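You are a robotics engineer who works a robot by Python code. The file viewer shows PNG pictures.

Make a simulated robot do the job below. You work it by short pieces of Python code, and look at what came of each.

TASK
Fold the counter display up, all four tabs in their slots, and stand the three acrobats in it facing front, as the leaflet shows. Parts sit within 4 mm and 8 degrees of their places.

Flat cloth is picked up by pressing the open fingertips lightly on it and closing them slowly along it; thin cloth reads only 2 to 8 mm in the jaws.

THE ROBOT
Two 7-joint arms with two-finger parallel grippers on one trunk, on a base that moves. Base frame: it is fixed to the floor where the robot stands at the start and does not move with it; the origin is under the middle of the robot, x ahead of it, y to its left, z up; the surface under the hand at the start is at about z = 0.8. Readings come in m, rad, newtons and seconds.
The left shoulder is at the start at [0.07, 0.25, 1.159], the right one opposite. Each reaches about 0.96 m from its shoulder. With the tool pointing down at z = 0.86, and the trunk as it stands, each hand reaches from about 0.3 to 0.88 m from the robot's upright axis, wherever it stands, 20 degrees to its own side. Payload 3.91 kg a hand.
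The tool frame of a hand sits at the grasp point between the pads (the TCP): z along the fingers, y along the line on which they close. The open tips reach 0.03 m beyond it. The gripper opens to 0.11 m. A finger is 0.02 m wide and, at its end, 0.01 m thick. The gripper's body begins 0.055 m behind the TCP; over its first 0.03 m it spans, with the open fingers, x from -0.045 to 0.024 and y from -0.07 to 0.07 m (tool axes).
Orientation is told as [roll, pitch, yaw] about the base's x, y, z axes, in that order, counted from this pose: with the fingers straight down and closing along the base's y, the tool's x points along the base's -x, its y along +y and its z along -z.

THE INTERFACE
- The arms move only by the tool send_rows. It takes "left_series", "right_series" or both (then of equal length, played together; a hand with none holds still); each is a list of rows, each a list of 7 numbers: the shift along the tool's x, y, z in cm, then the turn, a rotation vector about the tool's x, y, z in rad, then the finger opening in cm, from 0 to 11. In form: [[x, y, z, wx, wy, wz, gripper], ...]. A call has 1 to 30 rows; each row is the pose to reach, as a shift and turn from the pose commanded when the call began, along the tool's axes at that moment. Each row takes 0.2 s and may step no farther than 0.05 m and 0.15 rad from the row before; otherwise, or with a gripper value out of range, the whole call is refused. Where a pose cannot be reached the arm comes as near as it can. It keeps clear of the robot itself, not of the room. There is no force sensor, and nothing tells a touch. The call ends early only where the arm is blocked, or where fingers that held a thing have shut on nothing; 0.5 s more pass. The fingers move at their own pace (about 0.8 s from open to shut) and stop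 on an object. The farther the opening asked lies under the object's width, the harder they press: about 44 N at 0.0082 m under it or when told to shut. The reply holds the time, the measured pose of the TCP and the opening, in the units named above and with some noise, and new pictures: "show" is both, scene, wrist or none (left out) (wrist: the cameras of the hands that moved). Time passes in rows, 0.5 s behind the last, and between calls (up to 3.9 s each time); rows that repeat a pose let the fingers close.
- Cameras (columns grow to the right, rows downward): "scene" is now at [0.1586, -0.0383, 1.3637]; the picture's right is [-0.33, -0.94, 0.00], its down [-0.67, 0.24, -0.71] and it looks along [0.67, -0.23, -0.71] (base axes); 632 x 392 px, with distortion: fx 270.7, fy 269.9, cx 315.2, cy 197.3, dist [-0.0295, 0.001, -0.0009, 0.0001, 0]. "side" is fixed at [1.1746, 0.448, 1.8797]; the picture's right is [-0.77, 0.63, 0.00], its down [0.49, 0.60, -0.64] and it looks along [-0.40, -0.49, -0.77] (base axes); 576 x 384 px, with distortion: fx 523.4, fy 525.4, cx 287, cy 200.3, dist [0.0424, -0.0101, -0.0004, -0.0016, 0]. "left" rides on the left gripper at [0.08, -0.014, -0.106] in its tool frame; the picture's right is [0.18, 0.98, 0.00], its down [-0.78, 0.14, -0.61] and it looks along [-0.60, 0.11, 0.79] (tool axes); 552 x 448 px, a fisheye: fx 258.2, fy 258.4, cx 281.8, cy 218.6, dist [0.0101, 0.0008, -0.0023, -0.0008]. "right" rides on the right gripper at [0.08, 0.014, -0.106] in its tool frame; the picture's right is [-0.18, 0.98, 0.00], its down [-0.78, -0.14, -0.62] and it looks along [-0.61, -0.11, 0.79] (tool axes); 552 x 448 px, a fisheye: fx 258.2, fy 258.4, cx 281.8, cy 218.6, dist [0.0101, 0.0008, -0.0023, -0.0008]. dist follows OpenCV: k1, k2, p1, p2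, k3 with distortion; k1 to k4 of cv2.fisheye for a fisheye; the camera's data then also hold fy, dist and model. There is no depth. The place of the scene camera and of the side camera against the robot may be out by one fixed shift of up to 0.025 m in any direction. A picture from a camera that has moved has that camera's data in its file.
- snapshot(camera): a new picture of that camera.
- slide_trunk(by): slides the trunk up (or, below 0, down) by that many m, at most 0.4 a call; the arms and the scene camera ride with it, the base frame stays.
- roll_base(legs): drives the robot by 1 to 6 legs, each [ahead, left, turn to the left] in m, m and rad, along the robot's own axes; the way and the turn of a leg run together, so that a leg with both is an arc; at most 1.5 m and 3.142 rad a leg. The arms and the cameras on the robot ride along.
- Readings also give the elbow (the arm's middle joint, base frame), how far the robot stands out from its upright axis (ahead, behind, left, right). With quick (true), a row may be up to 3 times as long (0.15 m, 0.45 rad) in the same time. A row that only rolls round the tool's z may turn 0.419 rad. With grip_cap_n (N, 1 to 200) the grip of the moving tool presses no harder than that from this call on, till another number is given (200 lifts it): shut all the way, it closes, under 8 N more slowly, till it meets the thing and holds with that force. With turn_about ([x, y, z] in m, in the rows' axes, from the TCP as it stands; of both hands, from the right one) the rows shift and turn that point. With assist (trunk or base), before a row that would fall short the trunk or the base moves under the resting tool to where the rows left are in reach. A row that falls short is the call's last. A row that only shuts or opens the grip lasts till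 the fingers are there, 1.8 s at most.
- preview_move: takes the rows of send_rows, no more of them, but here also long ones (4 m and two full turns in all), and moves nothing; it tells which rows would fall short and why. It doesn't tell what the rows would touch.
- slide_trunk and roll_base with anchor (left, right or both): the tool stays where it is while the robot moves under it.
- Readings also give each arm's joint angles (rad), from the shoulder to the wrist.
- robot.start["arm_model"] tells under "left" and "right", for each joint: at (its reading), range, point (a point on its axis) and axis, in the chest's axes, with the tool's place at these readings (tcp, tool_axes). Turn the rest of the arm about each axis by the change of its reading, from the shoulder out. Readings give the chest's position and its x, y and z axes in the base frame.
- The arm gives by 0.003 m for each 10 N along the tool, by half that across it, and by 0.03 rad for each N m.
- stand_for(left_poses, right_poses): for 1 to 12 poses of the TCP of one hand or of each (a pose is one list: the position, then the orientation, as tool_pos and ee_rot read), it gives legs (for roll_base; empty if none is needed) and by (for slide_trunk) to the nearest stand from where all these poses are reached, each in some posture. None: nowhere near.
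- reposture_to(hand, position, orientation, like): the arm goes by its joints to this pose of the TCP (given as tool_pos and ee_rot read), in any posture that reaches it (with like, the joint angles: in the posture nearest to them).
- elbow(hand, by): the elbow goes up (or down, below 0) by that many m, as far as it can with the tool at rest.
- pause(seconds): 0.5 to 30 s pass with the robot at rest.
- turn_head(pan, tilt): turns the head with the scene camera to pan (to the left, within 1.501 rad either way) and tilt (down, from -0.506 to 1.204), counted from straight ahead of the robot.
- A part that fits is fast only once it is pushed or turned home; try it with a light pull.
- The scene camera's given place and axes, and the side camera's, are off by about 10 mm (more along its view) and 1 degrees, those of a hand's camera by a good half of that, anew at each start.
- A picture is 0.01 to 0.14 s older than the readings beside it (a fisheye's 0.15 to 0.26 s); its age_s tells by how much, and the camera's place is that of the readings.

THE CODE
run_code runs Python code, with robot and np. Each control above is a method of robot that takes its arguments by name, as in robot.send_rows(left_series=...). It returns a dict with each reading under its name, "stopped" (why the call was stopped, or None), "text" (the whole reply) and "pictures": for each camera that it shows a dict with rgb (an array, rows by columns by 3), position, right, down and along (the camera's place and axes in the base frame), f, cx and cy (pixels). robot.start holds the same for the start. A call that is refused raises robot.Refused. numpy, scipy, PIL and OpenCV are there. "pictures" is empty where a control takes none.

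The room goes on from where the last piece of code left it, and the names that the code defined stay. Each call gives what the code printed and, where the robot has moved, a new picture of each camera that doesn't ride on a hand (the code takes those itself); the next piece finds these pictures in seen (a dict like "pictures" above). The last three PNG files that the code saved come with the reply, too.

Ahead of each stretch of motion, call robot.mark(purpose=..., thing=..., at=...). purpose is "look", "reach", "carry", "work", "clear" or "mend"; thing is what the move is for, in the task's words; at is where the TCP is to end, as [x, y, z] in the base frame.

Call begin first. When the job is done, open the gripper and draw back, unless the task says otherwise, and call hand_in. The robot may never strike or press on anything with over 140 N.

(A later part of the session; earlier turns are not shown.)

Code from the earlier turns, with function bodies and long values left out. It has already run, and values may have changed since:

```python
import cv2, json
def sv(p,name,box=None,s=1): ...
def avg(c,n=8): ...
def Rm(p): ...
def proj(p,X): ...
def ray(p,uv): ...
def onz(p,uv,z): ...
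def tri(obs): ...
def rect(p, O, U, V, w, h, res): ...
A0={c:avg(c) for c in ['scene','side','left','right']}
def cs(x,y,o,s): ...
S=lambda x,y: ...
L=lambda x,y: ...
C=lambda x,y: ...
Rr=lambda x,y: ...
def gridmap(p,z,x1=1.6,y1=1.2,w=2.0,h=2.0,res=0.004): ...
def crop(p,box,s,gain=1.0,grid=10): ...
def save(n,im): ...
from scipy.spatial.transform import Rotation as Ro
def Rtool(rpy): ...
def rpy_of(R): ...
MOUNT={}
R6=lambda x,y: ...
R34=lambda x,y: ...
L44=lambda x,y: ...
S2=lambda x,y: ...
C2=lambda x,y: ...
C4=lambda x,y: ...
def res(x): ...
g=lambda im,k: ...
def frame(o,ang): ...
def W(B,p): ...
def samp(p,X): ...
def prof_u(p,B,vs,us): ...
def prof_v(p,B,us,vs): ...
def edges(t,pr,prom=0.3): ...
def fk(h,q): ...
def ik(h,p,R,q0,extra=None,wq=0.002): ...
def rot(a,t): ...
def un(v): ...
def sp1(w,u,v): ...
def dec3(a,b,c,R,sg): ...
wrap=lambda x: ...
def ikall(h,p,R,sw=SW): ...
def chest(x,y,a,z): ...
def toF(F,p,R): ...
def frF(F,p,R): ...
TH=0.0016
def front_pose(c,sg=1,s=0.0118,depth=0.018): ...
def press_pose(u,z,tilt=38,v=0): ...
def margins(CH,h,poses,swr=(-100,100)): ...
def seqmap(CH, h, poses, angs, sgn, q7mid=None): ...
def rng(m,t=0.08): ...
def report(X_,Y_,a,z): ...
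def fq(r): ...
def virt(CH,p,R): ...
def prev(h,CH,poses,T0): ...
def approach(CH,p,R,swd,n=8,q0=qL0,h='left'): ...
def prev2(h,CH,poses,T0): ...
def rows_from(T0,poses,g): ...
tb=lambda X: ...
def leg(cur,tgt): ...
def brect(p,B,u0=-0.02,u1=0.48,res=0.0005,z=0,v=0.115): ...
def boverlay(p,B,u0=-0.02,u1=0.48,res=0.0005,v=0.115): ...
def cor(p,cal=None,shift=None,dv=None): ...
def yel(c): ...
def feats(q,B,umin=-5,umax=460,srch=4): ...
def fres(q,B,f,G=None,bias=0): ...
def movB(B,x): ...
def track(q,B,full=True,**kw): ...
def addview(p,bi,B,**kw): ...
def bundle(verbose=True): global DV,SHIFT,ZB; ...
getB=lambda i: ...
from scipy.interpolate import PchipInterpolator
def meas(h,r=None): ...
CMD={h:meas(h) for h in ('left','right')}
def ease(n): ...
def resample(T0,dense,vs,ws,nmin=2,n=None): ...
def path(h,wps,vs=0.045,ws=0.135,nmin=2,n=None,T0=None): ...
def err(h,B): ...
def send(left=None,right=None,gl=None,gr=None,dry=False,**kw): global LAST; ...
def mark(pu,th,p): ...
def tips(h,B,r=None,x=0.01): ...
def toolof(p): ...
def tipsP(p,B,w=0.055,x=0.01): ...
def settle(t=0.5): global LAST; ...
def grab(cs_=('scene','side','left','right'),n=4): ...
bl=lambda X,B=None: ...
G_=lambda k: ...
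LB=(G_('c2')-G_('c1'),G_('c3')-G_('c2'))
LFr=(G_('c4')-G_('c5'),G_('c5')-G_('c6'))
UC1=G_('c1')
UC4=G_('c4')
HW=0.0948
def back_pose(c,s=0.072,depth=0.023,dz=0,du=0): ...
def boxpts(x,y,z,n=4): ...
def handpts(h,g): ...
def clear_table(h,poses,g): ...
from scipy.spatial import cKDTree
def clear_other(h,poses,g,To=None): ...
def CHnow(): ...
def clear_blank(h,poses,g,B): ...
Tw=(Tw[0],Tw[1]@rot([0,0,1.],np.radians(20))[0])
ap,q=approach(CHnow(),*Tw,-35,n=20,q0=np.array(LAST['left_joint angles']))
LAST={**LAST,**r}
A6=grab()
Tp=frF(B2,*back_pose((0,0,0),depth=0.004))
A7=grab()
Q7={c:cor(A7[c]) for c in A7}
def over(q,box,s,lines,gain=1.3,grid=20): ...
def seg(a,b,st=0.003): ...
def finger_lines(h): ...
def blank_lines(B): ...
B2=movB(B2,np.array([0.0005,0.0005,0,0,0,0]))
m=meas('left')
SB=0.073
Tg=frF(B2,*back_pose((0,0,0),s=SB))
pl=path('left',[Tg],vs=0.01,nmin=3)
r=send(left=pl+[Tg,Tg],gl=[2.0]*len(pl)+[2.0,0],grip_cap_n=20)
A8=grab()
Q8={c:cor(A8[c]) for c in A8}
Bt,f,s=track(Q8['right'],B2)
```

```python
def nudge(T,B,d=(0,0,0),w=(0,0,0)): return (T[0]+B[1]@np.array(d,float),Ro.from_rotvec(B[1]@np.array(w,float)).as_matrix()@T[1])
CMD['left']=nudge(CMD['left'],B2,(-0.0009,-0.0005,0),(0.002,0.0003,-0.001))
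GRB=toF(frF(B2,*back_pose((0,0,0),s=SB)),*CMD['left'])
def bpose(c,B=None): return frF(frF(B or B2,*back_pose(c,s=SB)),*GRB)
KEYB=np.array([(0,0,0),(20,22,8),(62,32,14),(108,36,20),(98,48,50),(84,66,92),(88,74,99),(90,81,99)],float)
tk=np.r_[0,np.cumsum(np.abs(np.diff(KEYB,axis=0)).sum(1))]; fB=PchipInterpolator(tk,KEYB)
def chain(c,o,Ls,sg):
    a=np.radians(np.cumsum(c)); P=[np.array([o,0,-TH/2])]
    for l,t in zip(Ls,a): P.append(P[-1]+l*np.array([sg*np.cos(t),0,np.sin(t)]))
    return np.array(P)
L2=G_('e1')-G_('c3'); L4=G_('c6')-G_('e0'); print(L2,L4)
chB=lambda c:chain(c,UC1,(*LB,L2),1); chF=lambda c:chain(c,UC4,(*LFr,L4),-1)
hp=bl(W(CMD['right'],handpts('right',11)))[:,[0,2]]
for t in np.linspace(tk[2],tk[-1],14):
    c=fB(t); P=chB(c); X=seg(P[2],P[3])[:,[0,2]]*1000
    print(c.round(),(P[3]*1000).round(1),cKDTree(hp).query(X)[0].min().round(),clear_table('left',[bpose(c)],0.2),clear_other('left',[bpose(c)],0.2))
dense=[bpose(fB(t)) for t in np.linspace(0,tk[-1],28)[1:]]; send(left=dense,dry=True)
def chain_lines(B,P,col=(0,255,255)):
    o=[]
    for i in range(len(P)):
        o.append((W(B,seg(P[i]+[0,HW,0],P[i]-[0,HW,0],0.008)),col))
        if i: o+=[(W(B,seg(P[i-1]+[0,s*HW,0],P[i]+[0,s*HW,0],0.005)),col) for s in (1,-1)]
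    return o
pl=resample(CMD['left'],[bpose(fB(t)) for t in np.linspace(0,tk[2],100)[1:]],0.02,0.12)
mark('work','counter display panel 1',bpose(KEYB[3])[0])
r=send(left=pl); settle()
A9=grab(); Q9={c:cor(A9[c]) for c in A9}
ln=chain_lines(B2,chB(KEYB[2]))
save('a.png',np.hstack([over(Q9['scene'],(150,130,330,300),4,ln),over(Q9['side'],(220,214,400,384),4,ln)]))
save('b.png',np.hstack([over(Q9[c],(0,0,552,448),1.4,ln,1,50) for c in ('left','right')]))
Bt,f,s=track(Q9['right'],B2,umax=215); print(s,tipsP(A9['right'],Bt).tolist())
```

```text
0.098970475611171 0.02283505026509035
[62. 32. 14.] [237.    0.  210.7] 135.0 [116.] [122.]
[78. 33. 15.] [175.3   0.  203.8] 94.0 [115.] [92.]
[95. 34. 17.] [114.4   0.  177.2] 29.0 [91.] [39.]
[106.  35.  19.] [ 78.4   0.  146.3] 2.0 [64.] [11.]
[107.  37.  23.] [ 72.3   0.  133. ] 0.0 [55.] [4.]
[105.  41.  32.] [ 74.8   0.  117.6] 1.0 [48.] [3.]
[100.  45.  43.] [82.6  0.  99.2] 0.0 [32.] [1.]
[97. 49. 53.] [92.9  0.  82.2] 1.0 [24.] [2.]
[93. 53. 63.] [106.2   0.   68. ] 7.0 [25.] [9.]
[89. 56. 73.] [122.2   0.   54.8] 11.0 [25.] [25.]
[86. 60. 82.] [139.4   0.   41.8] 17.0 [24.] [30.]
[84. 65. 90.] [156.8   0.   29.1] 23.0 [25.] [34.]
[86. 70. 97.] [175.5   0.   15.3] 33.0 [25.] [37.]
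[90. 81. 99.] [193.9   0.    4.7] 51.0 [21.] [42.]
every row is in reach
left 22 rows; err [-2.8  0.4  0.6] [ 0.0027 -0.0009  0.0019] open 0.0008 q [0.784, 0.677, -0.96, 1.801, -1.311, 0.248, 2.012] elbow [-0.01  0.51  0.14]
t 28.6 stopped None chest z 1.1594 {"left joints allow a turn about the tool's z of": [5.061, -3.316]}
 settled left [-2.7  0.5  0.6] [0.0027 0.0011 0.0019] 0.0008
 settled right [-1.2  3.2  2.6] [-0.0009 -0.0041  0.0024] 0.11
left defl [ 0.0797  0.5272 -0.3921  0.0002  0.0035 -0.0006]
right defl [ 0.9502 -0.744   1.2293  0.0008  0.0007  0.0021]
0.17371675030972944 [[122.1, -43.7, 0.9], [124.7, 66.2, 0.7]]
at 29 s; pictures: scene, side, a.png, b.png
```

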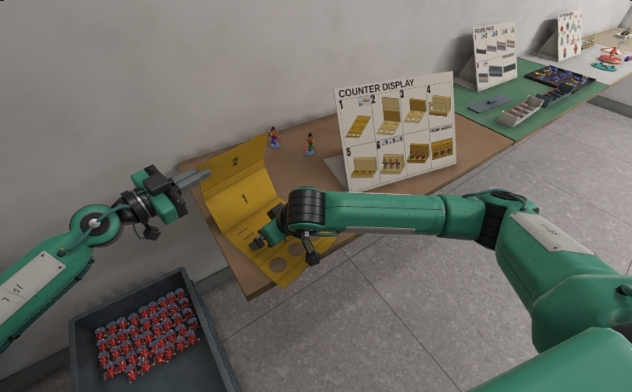

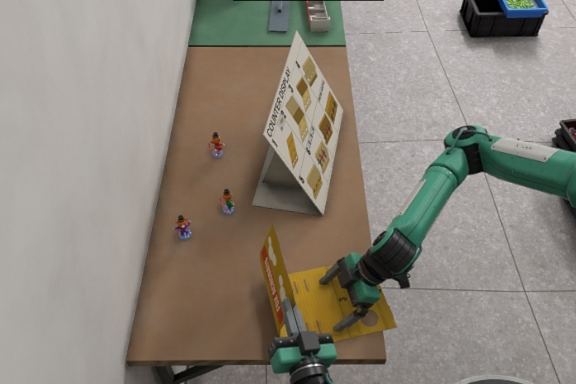

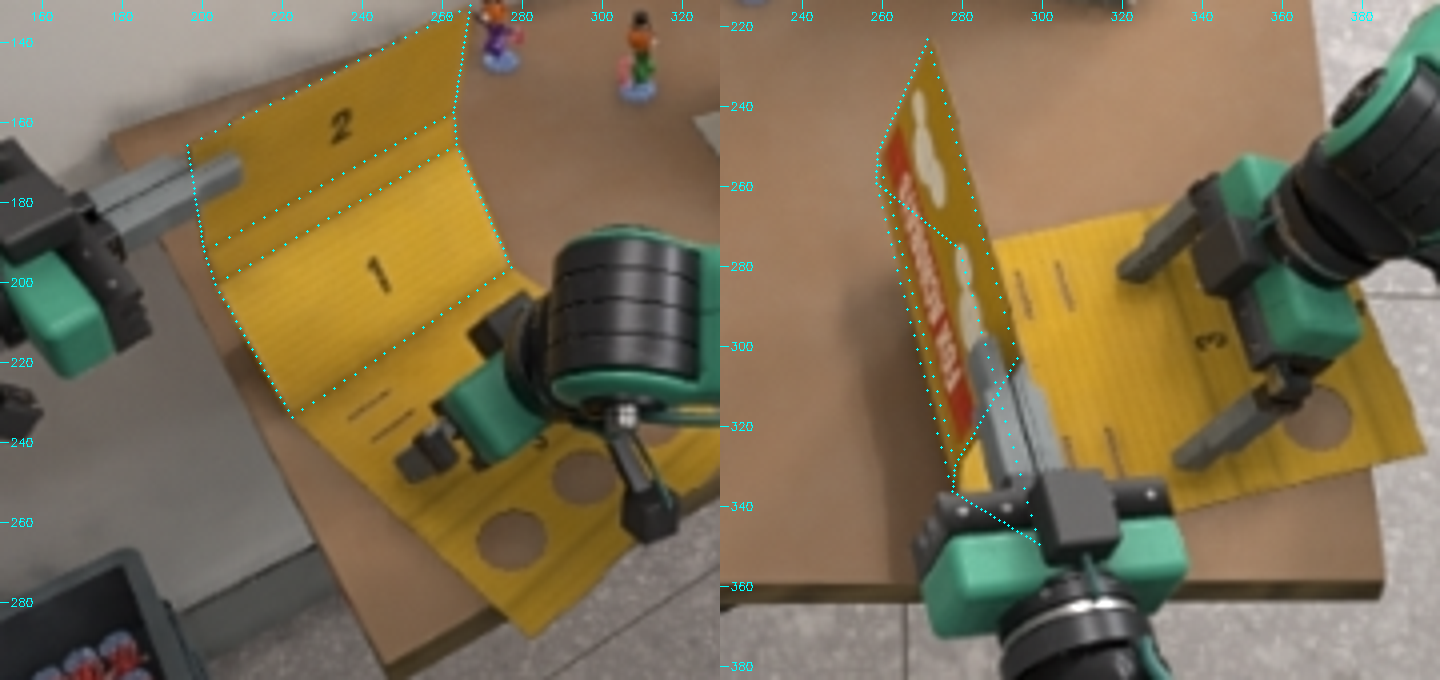

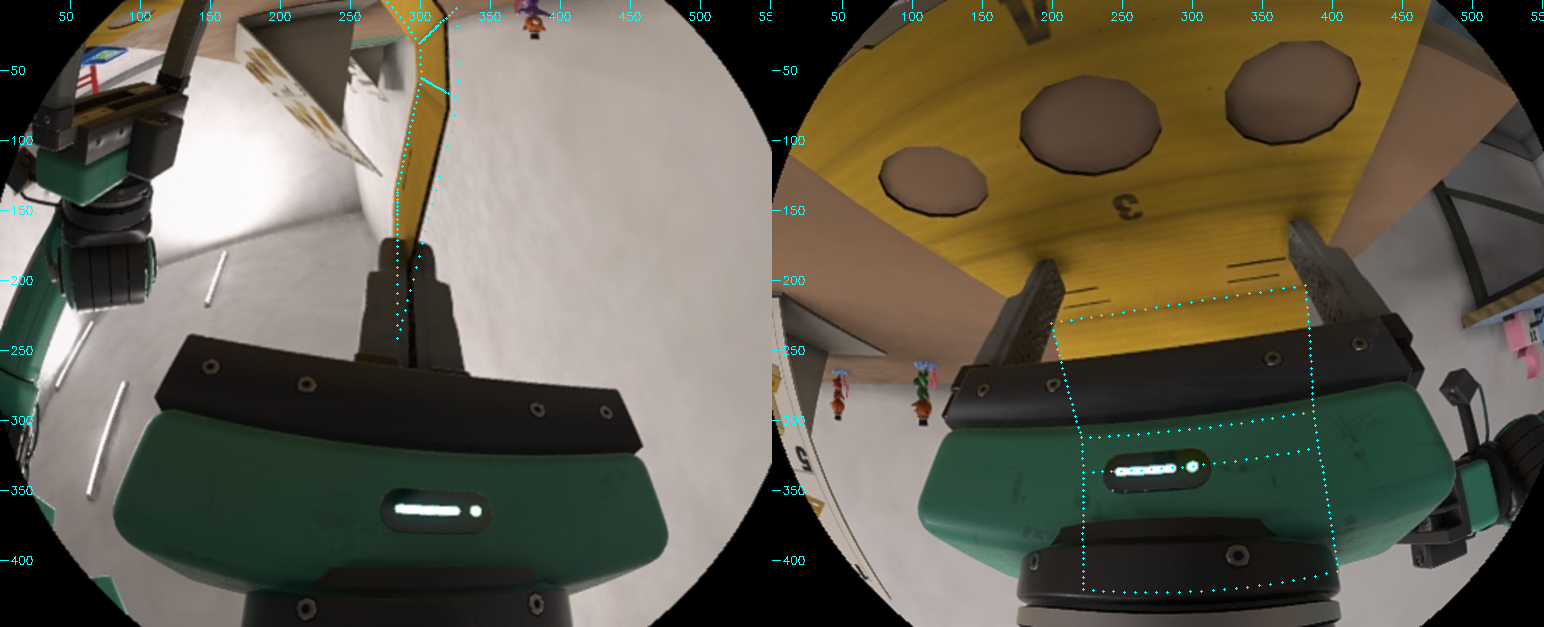

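```python
save('a.png',over(Q9['left'],(0,0,200,260),4,[(W(CMD['right'],handpts('right',11)),(255,0,0))]))
KEYB=np.array([(62,32,14),(108,28,4),(86,34,44),(76,50,76),(80,66,91),(87,75,98),(90,81,99)],float)
tk=np.r_[0,np.cumsum(np.abs(np.diff(KEYB,axis=0)).sum(1))]; fB=PchipInterpolator(tk,KEYB)
for t in np.linspace(0,tk[-1],24):
    c=fB(t); P=chB(c); X=seg(P[2],P[3])[:,[0,2]]*1000
    print(c.round(),(P[3]*1000).round(1),cKDTree(hp).query(X)[0].min().round(),clear_table('left',[bpose(c)],0.2),clear_other('left',[bpose(c)],0.2))
dense=[bpose(fB(t)) for t in np.linspace(0,tk[-1],28)[1:]]; send(left=dense,dry=True)
save('b.png',np.hstack([over(Q9['scene'],(180,120,290,250),6,ln),over(Q9['side'],(230,215,340,345),6,ln)]))
```

```text
[62. 32. 14.] [237.    0.  210.7] 135.0 [116.] [122.]
[75. 31.  9.] [197.    0.  213.3] 107.0 [116.] [102.]
[87. 30.  7.] [159.6   0.  207.6] 82.0 [112.] [81.]
[97. 29.  5.] [128.8   0.  197. ] 53.0 [107.] [55.]
[104.  28.   4.] [107.2   0.  185.9] 30.0 [99.] [35.]
[108.  28.   4.] [ 96.2   0.  178.9] 19.0 [92.] [26.]
[108.  28.   5.] [ 95.5   0.  178. ] 18.0 [91.] [25.]
[105.  29.   9.] [ 98.1   0.  177.3] 19.0 [90.] [26.]
[101.  29.  15.] [102.5   0.  175.1] 20.0 [89.] [29.]
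[97. 30. 23.] [107.9   0.  171. ] 20.0 [86.] [33.]
[92. 32. 32.] [113.5   0.  164.6] 22.0 [82.] [38.]
[88. 33. 40.] [118.2   0.  156.6] 21.0 [77.] [43.]
[85. 35. 47.] [120.9   0.  147.6] 18.0 [72.] [43.]
[82. 37. 53.] [123.7   0.  137.1] 16.0 [67.] [43.]
[80. 40. 59.] [126.9   0.  124.8] 10.0 [58.] [41.]
[78. 43. 65.] [130.5   0.  110.9] 7.0 [47.] [42.]
[76. 47. 71.] [134.5   0.   95.9] 10.0 [39.] [42.]
[76. 51. 77.] [138.7   0.   80.1] 25.0 [34.] [43.]
[77. 55. 82.] [144.2   0.   62.6] 32.0 [34.] [44.]
[78. 61. 87.] [152.1   0.   45.3] 28.0 [27.] [43.]
[80. 66. 91.] [161.9   0.   31.1] 28.0 [27.] [40.]
[83. 70. 95.] [171.9   0.   19.9] 31.0 [24.] [38.]
[87. 75. 98.] [182.1   0.   11.2] 39.0 [24.] [38.]
[90. 81. 99.] [193.9   0.    4.7] 51.0 [21.] [42.]
every row is in reach
at 29 s; pictures: scene, side, a.png, b.png
```

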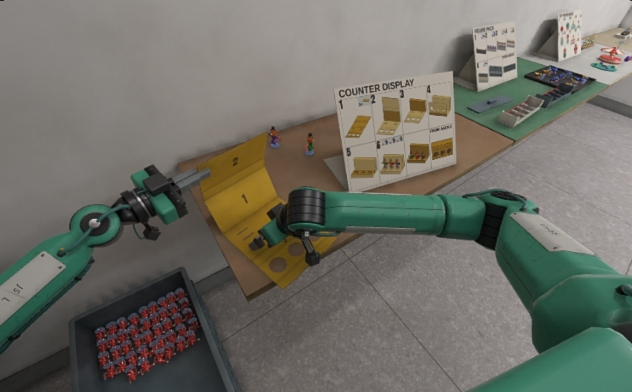

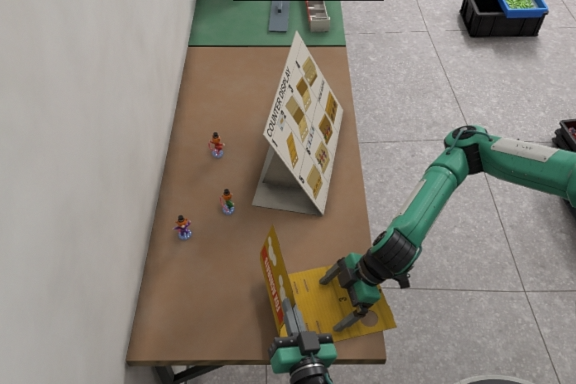

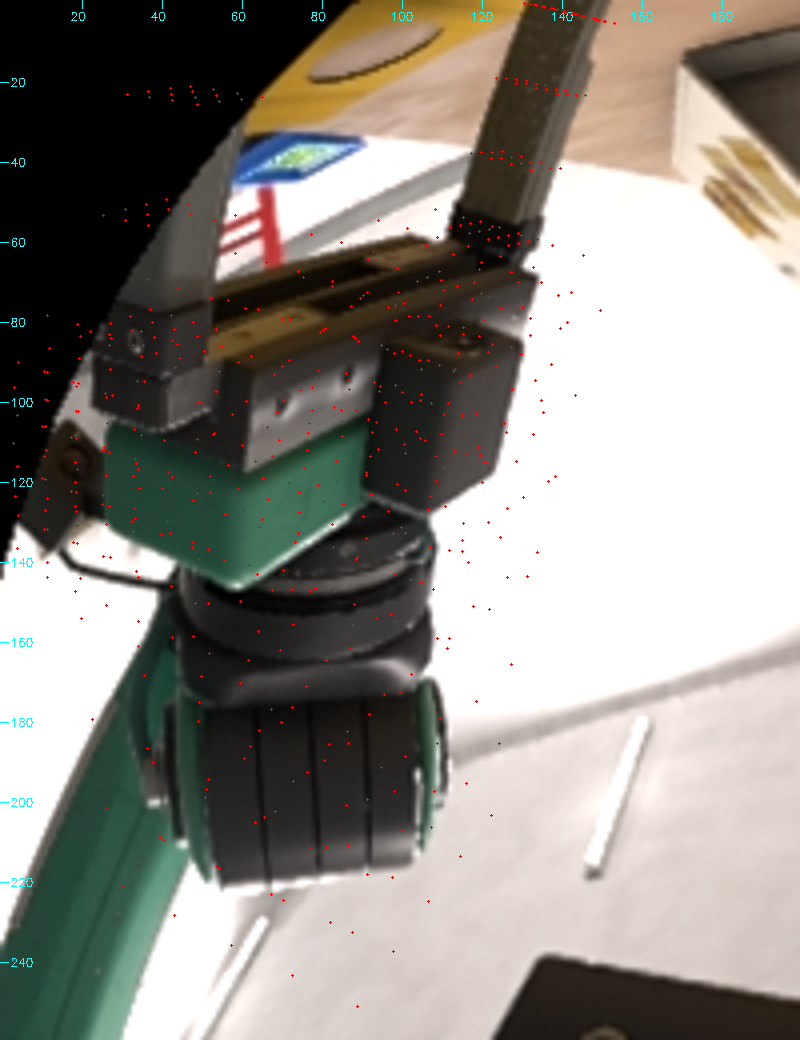

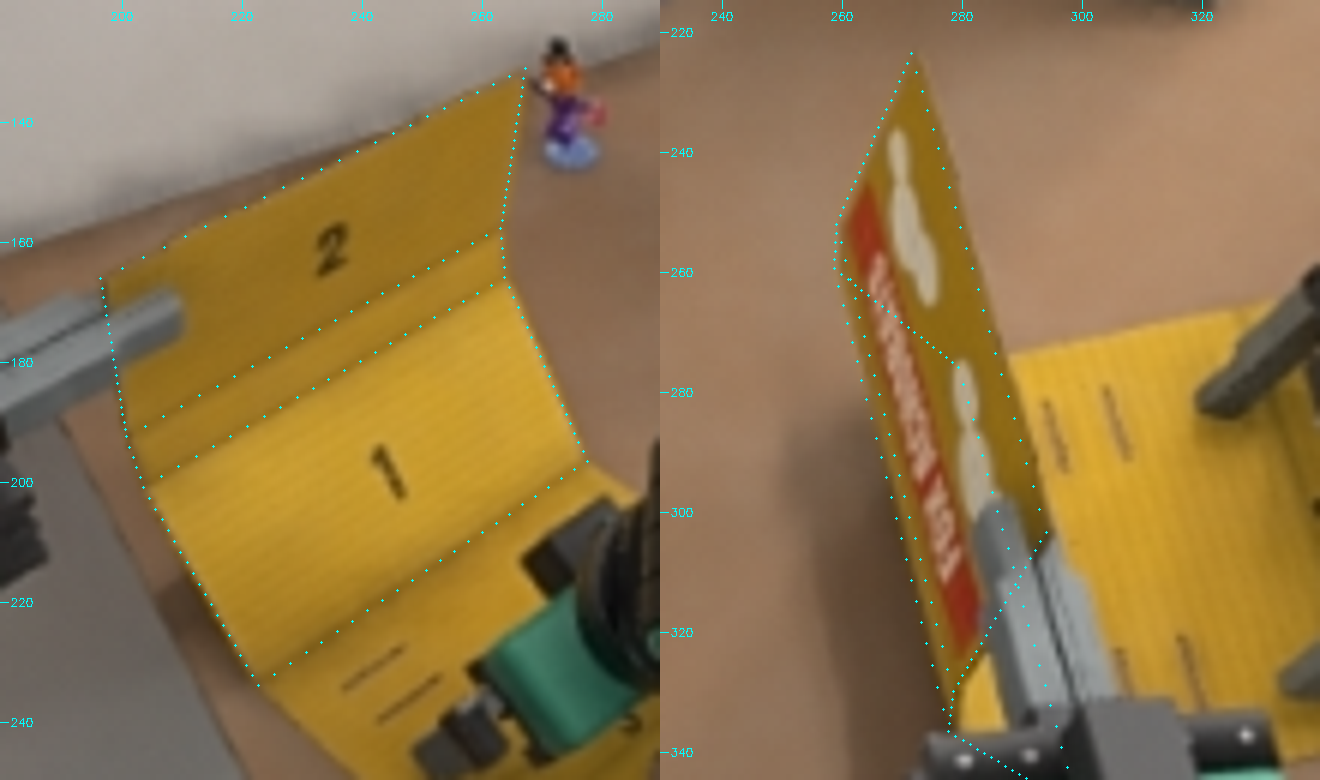

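```python
def toolcam(h):
    p=dict(A0[h]); p['position']=MOUNT[h][0]; p['right'],p['down'],p['along']=MOUNT[h][1]; return cor(p)
def tq(p):
    q=toolcam(p['cam']); q['rgb']=p['rgb']; return q
ims=[]
for A in (A8,A9):
    q=tq(A['left']); ln2=[]
    for s,col in ((0.068,(255,0,0)),(0.072,(0,255,255)),(0.076,(0,0,255))): ln2.append((seg([s,-0.004,0.007],[s,0.004,0.007],0.001),col))
    ln2.append((seg([0.01,0,0.007],[0.07,0,0.007]),(0,255,0))); ln2.append((seg([-0.027,-0.0008,0.1966],[0.07,-0.0008,0.1966]),(0,255,0)));ln2.append((seg([-0.027,-0.0008,0.1966],[-0.027,-0.0008,0.007],0.008),(0,255,0)))
    ims.append(over(q,(260,20,350,200),6,ln2))
save('a.png',np.hstack(ims))
```

```text
at 29 s; pictures: a.png
```

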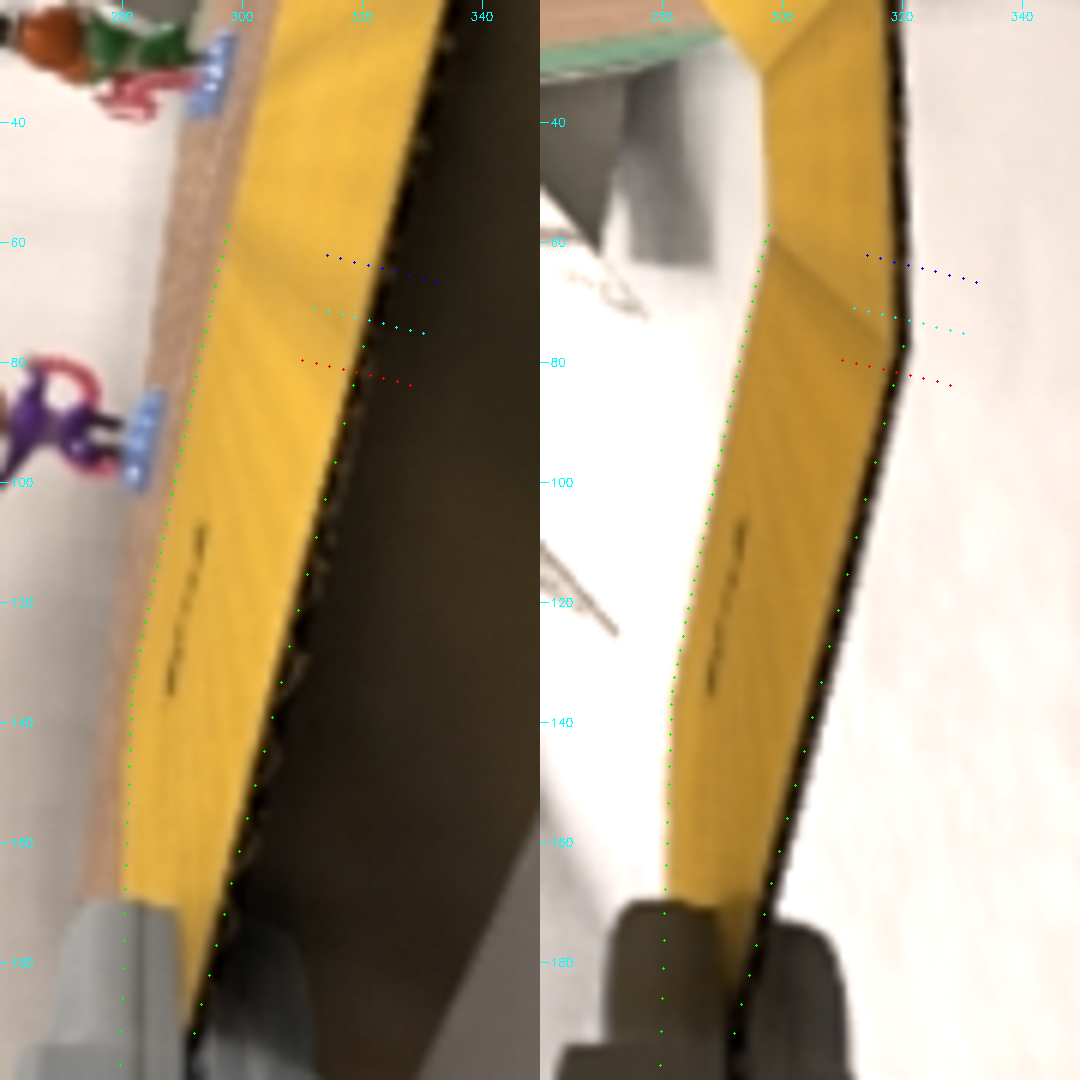

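```python
CMD['left']=nudge(CMD['left'],B2,(-0.0021,0,0)); SB=0.070; GRB=(np.array([0,0,-0.0002]),GRB[1])
KEYB=np.array([(62,32,14),(108,29,4),(86,34,44),(76,50,76),(80,66,91),(87,75,98),(90,78,102)],float)
tk=np.r_[0,np.cumsum(np.abs(np.diff(KEYB,axis=0)).sum(1))]; fB=PchipInterpolator(tk,KEYB)
def blend(dense,T0):
    d=T0[0]-dense[0][0]; n=len(dense); return [(p+d*max(0,1-3*i/n),R) for i,(p,R) in enumerate(dense)][1:]
pl=resample(CMD['left'],blend([bpose(fB(t)) for t in np.linspace(0,tk[1],100)],CMD['left']),0.022,0.12)
r=send(left=pl)
A10=grab(('scene','side','left'),1)
mark('work','counter display panel 2',bpose((90,90,90))[0])
pl=resample(CMD['left'],[bpose(fB(t)) for t in np.linspace(tk[1],tk[-1],200)[1:]],0.02,0.12)
r=send(left=pl); settle()
A11=grab(); Q={c:cor(A11[c]) for c in A11}
def slot_lines(B,k,col=(255,0,0)): return [(W(B,seg([G_(k),s*.037,0],[G_(k),s*.072,0],0.005)),col) for s in (1,-1)]
ln=chain_lines(B2,chB(KEYB[-1]))+slot_lines(B2,'sB')+slot_lines(B2,'sA')
save('a.png',np.hstack([over(Q['scene'],(150,130,330,300),4,ln),over(Q['side'],(220,214,400,384),4,ln)]))
save('b.png',over(Q['left'],(160,0,420,280),4,ln))
save('c.png',over(Q['right'],(180,150,400,260),6,[]))
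Bt,f,s=track(Q['right'],B2,umax=180); print(s,tipsP(A11['right'],Bt).tolist())
```

```text
left 9 rows; err [ 0.4 -0.4  2.4] [0.0039 0.0001 0.011 ] open 0.0008 q [0.52, 0.588, -0.892, 2.073, -2.346, 0.298, 2.257] elbow [-0.07  0.5   0.07]
t 31.3 stopped None chest z 1.1582 {"left joints allow a turn about the tool's z of": [5.76, -1.571]}
left defl [ 0.7466 -0.0707  1.7934  0.0007  0.0032  0.0008]
left 26 rows; err [0.4 0.6 1.8] [-0.0022  0.0018  0.0024] open 0.0008 q [0.791, 0.677, -1.363, 1.672, -2.477, -0.244, 0.269] elbow [-0.01  0.51  0.14]
t 36.9 stopped None chest z 1.1588 {"left joints allow a turn about the tool's z of": [3.491, -3.142]}
 settled left [0.2 0.6 1.8] [-0.004   0.0043  0.0004] 0.0008
 settled right [-1.2  3.2  3.1] [-0.0002 -0.0071  0.003 ] 0.11
left defl [-0.7802  1.5822  0.761  -0.001   0.0047 -0.0008]
right defl [-0.8939 -1.0808  0.225   0.0001 -0.0013 -0.0007]
0.1770869562516789 [[121.8, -43.7, 0.9], [124.2, 66.2, 0.7]]
at 37 s; pictures: scene, side, a.png, b.png, c.png
```

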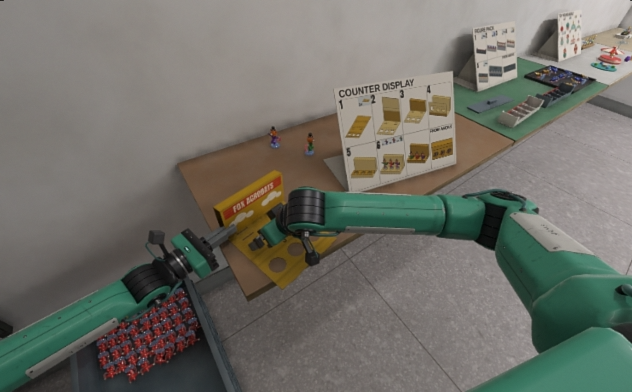

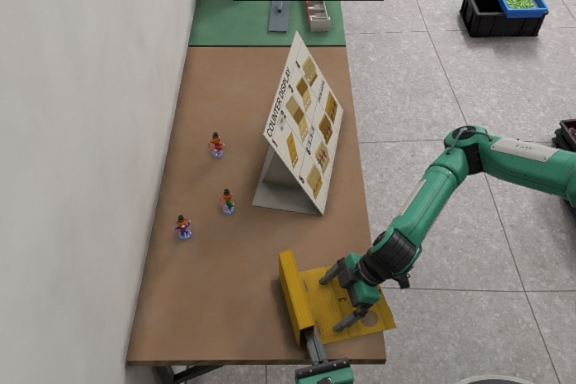

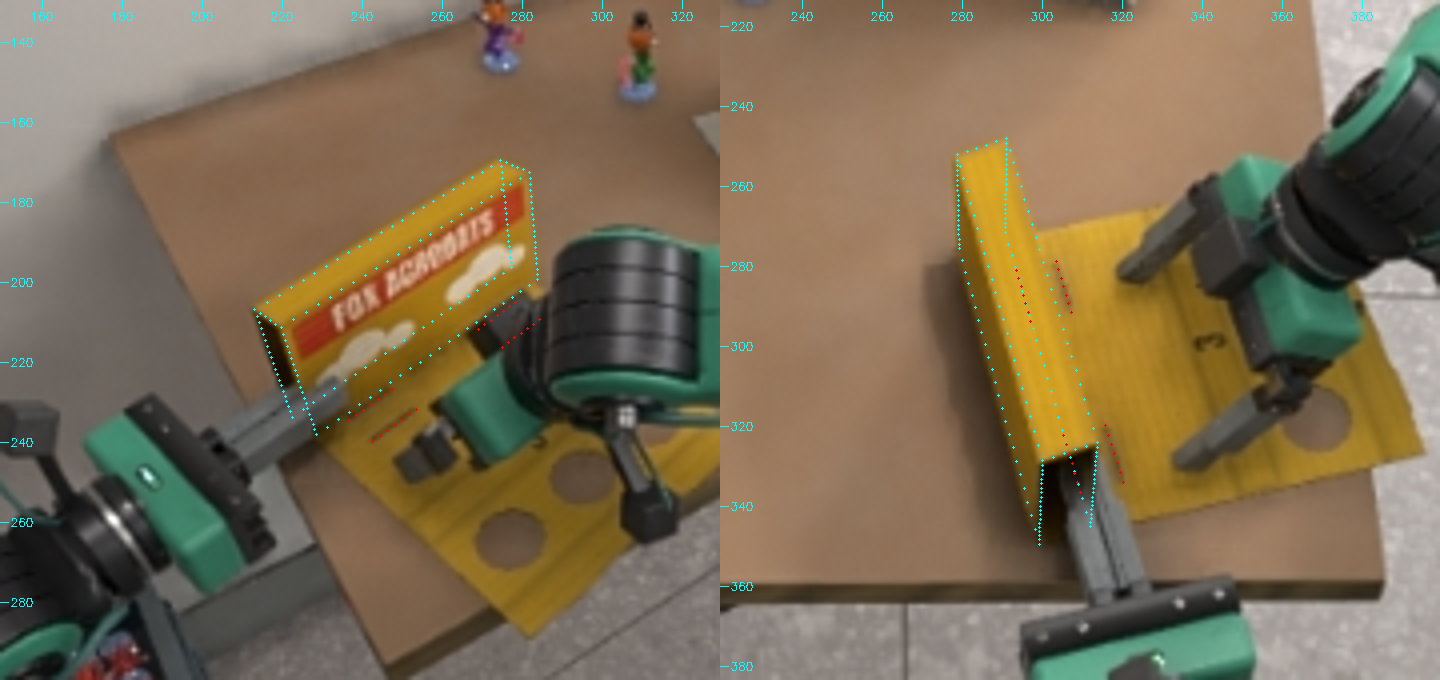

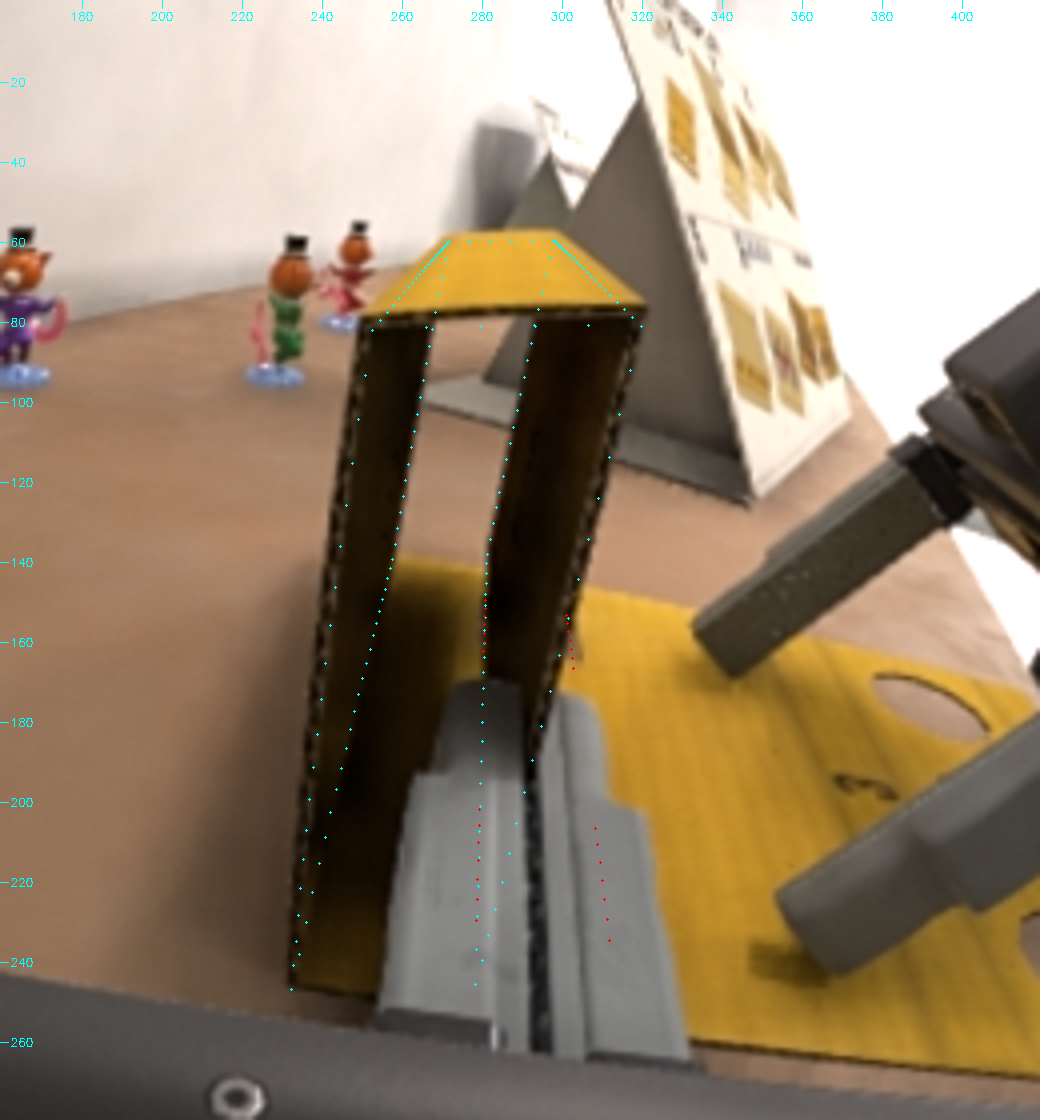

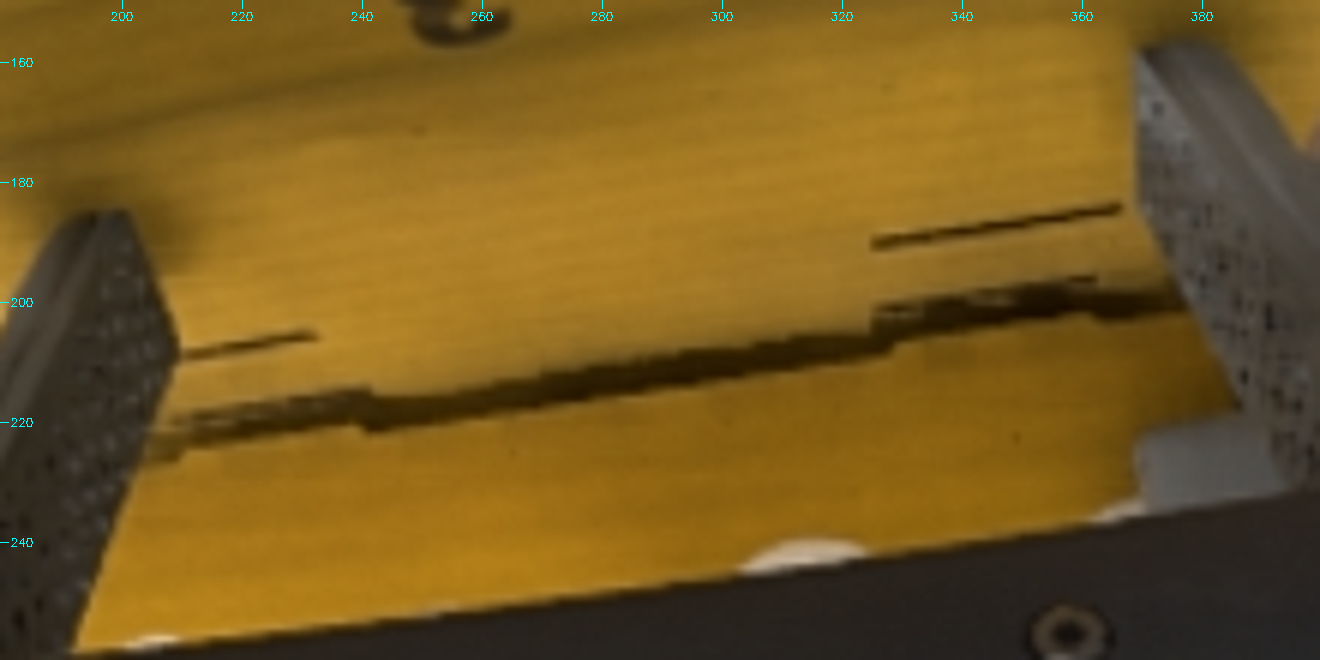

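```python
q=tq(A11['left']); Tm=meas('left'); Bt0=toF(Tm,*B2)
Bt,f,s=track(q,Bt0,umax=175); print(s,len(f['k']),np.unique(f['k'],return_counts=True))
tabs_t=np.array([[SB-L2-0.002,0,z] for z in (0.007+0.04,0.007+0.15)])
print(bl(tabs_t,Bt),bl(tabs_t,Bt0))
ln=[(W(Bt,[[UC1,HW,-TH/2],[UC1,-HW,-TH/2]]),(255,0,0)),(W(Bt,seg([0.05,-HW,0],[0.22,-HW,0])),(0,255,255)),(W(Bt,seg([0.05,HW,0],[0.22,HW,0])),(0,255,255))]+slot_lines(Bt,'sB')+slot_lines(Bt,'sA')
save('a.png',np.hstack([over(q,(220,125,320,265),7,ln,2.5),crop(q,(220,125,320,265),7,4)]))
```

```text
0.2614433619433249 55 (array(['c4', 'c5', 'c6', 'e0', 'hole', 'hw', 'sA'], dtype='<U4'), array([ 2,  5,  4,  4, 18, 21,  1]))
[[192.8595  53.8538   3.7363]
 [193.3129 -56.1414   4.6557]] [[194.1956  55.4099   6.2514]
 [194.0198 -54.5886   6.8012]]
at 37 s; pictures: a.png
```

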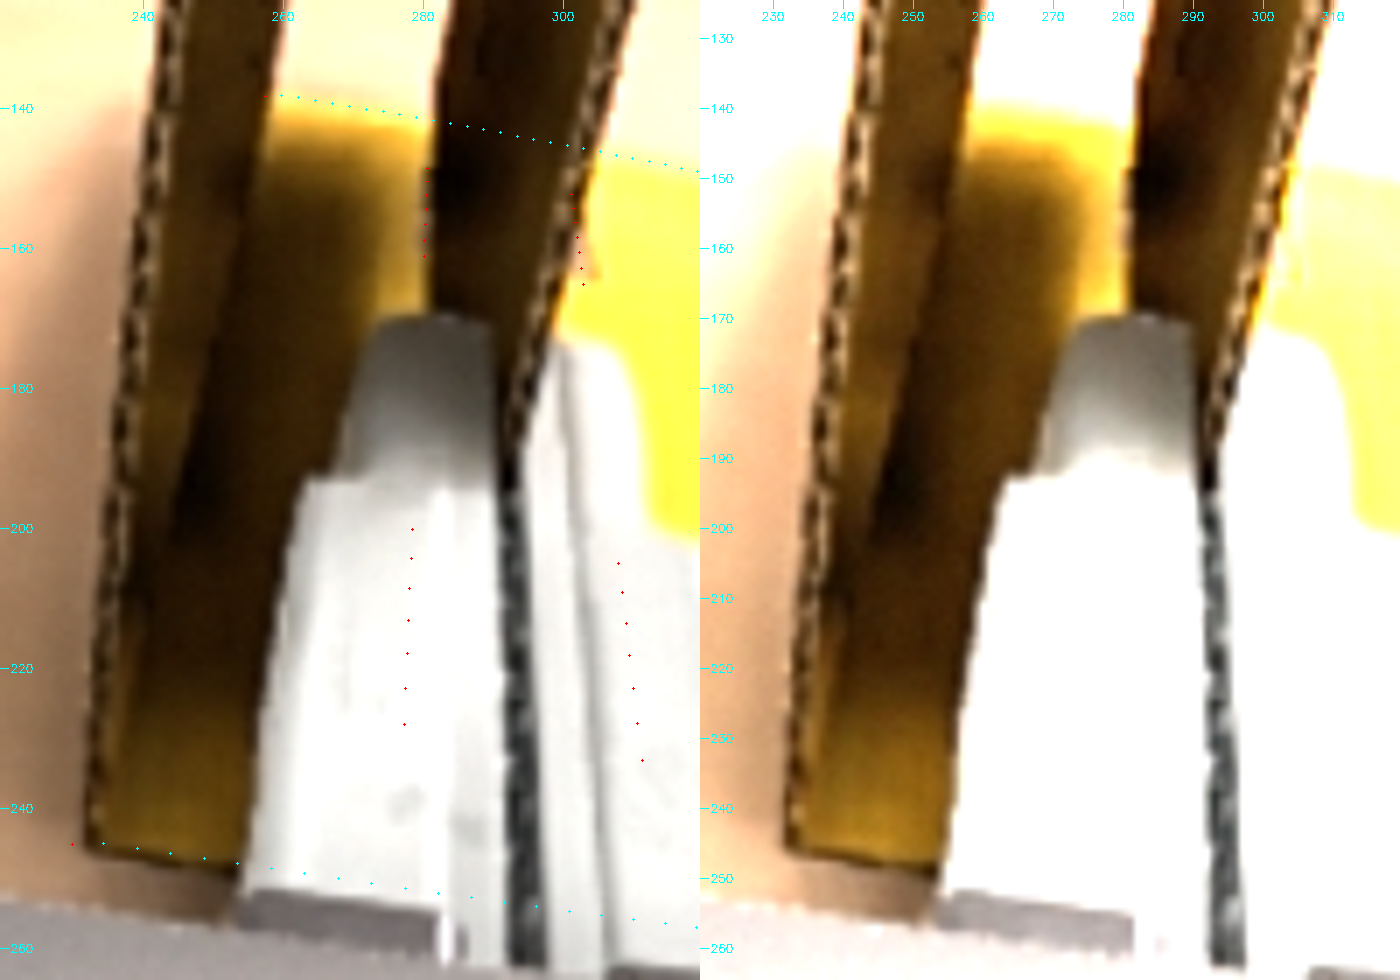

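```python
Bt,f,s=track(Q['right'],B2,umax=180)
def p2_lines(B,u,zs):
    o=[(W(B,seg([u,-.036,zs],[u,.036,zs],0.004)),(0,255,255))]
    for s in (1,-1): o+=[(W(B,seg([u,s*.039,zs-.002],[u,s*.070,zs-.002],0.004)),(0,255,0)),(W(B,seg([u,s*.073,zs],[u,s*.094,zs],0.004)),(0,255,255))]
    return o
save('a.png',np.vstack([over(Q['right'],(190,185,390,235),7,p2_lines(Bt,0.1936,0.007)+slot_lines(Bt,'sB')+slot_lines(Bt,'sA')),crop(Q['right'],(190,185,390,235),7,1.6),crop(A9['right'],(190,185,390,235),7,1.6)]))
```

```text
at 37 s; pictures: a.png
```

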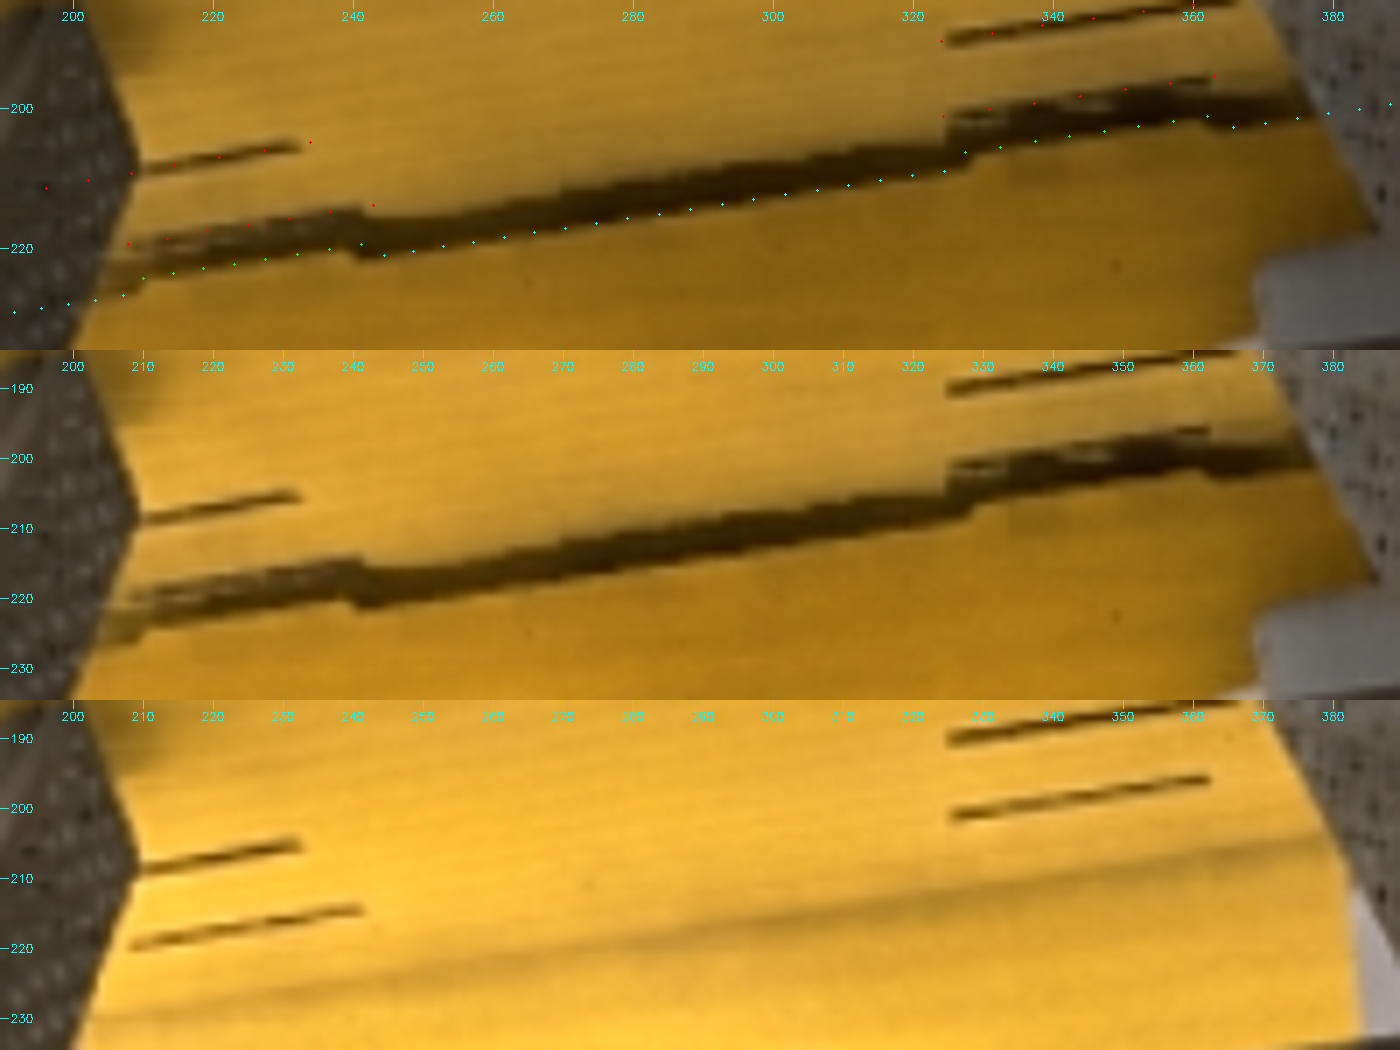

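```python
T0=CMD['left']; THOV=T0
pl=[nudge(T0,B2,d) for d in [(-0.0007,0,-0.0015),(-0.0011,0,-0.0035),(-0.0011,0,-0.005),(-0.0011,0,-0.0063),(-0.0011,0,-0.0075)]]
mark('work','tabs of panel 2',pl[-1][0])
r=send(left=pl); settle()
A12=grab(); Q={c:cor(A12[c]) for c in A12}
Bt,f,s=track(Q['right'],B2,umax=180); print(s,tipsP(A12['right'],Bt).tolist())
save('a.png',np.vstack([over(Q['right'],(190,185,390,235),7,p2_lines(Bt,0.1926,0.0003)[::2]),crop(Q['right'],(190,185,390,235),7,1.6)]))
ln=chain_lines(B2,chB((90,90,90)))
save('b.png',over(Q['left'],(160,0,420,280),4,ln))
```

```text
left 5 rows; err [-0.  -0.1  2.2] [-0.0043  0.0039  0.0024] open 0.0008 q [0.784, 0.672, -1.367, 1.662, -2.478, -0.255, 0.262] elbow [-0.02  0.51  0.13]
t 38.7 stopped None chest z 1.1589 {"left joints allow a turn about the tool's z of": [3.491, -3.142]}
 settled left [-0.  -0.1  2.1] [-0.0029  0.0025  0.0004] 0.0008
 settled right [-1.2  3.3  3.1] [-0.0002 -0.0071  0.003 ] 0.11
left defl [0.6754 1.1173 0.5393 0.0003 0.0031 0.0004]
right defl [-0.8158 -1.0334  0.1864  0.0001 -0.001  -0.0007]
0.17845731862101363 [[121.8, -43.7, 0.9], [124.2, 66.2, 0.8]]
at 39 s; pictures: scene, side, a.png, b.png
```

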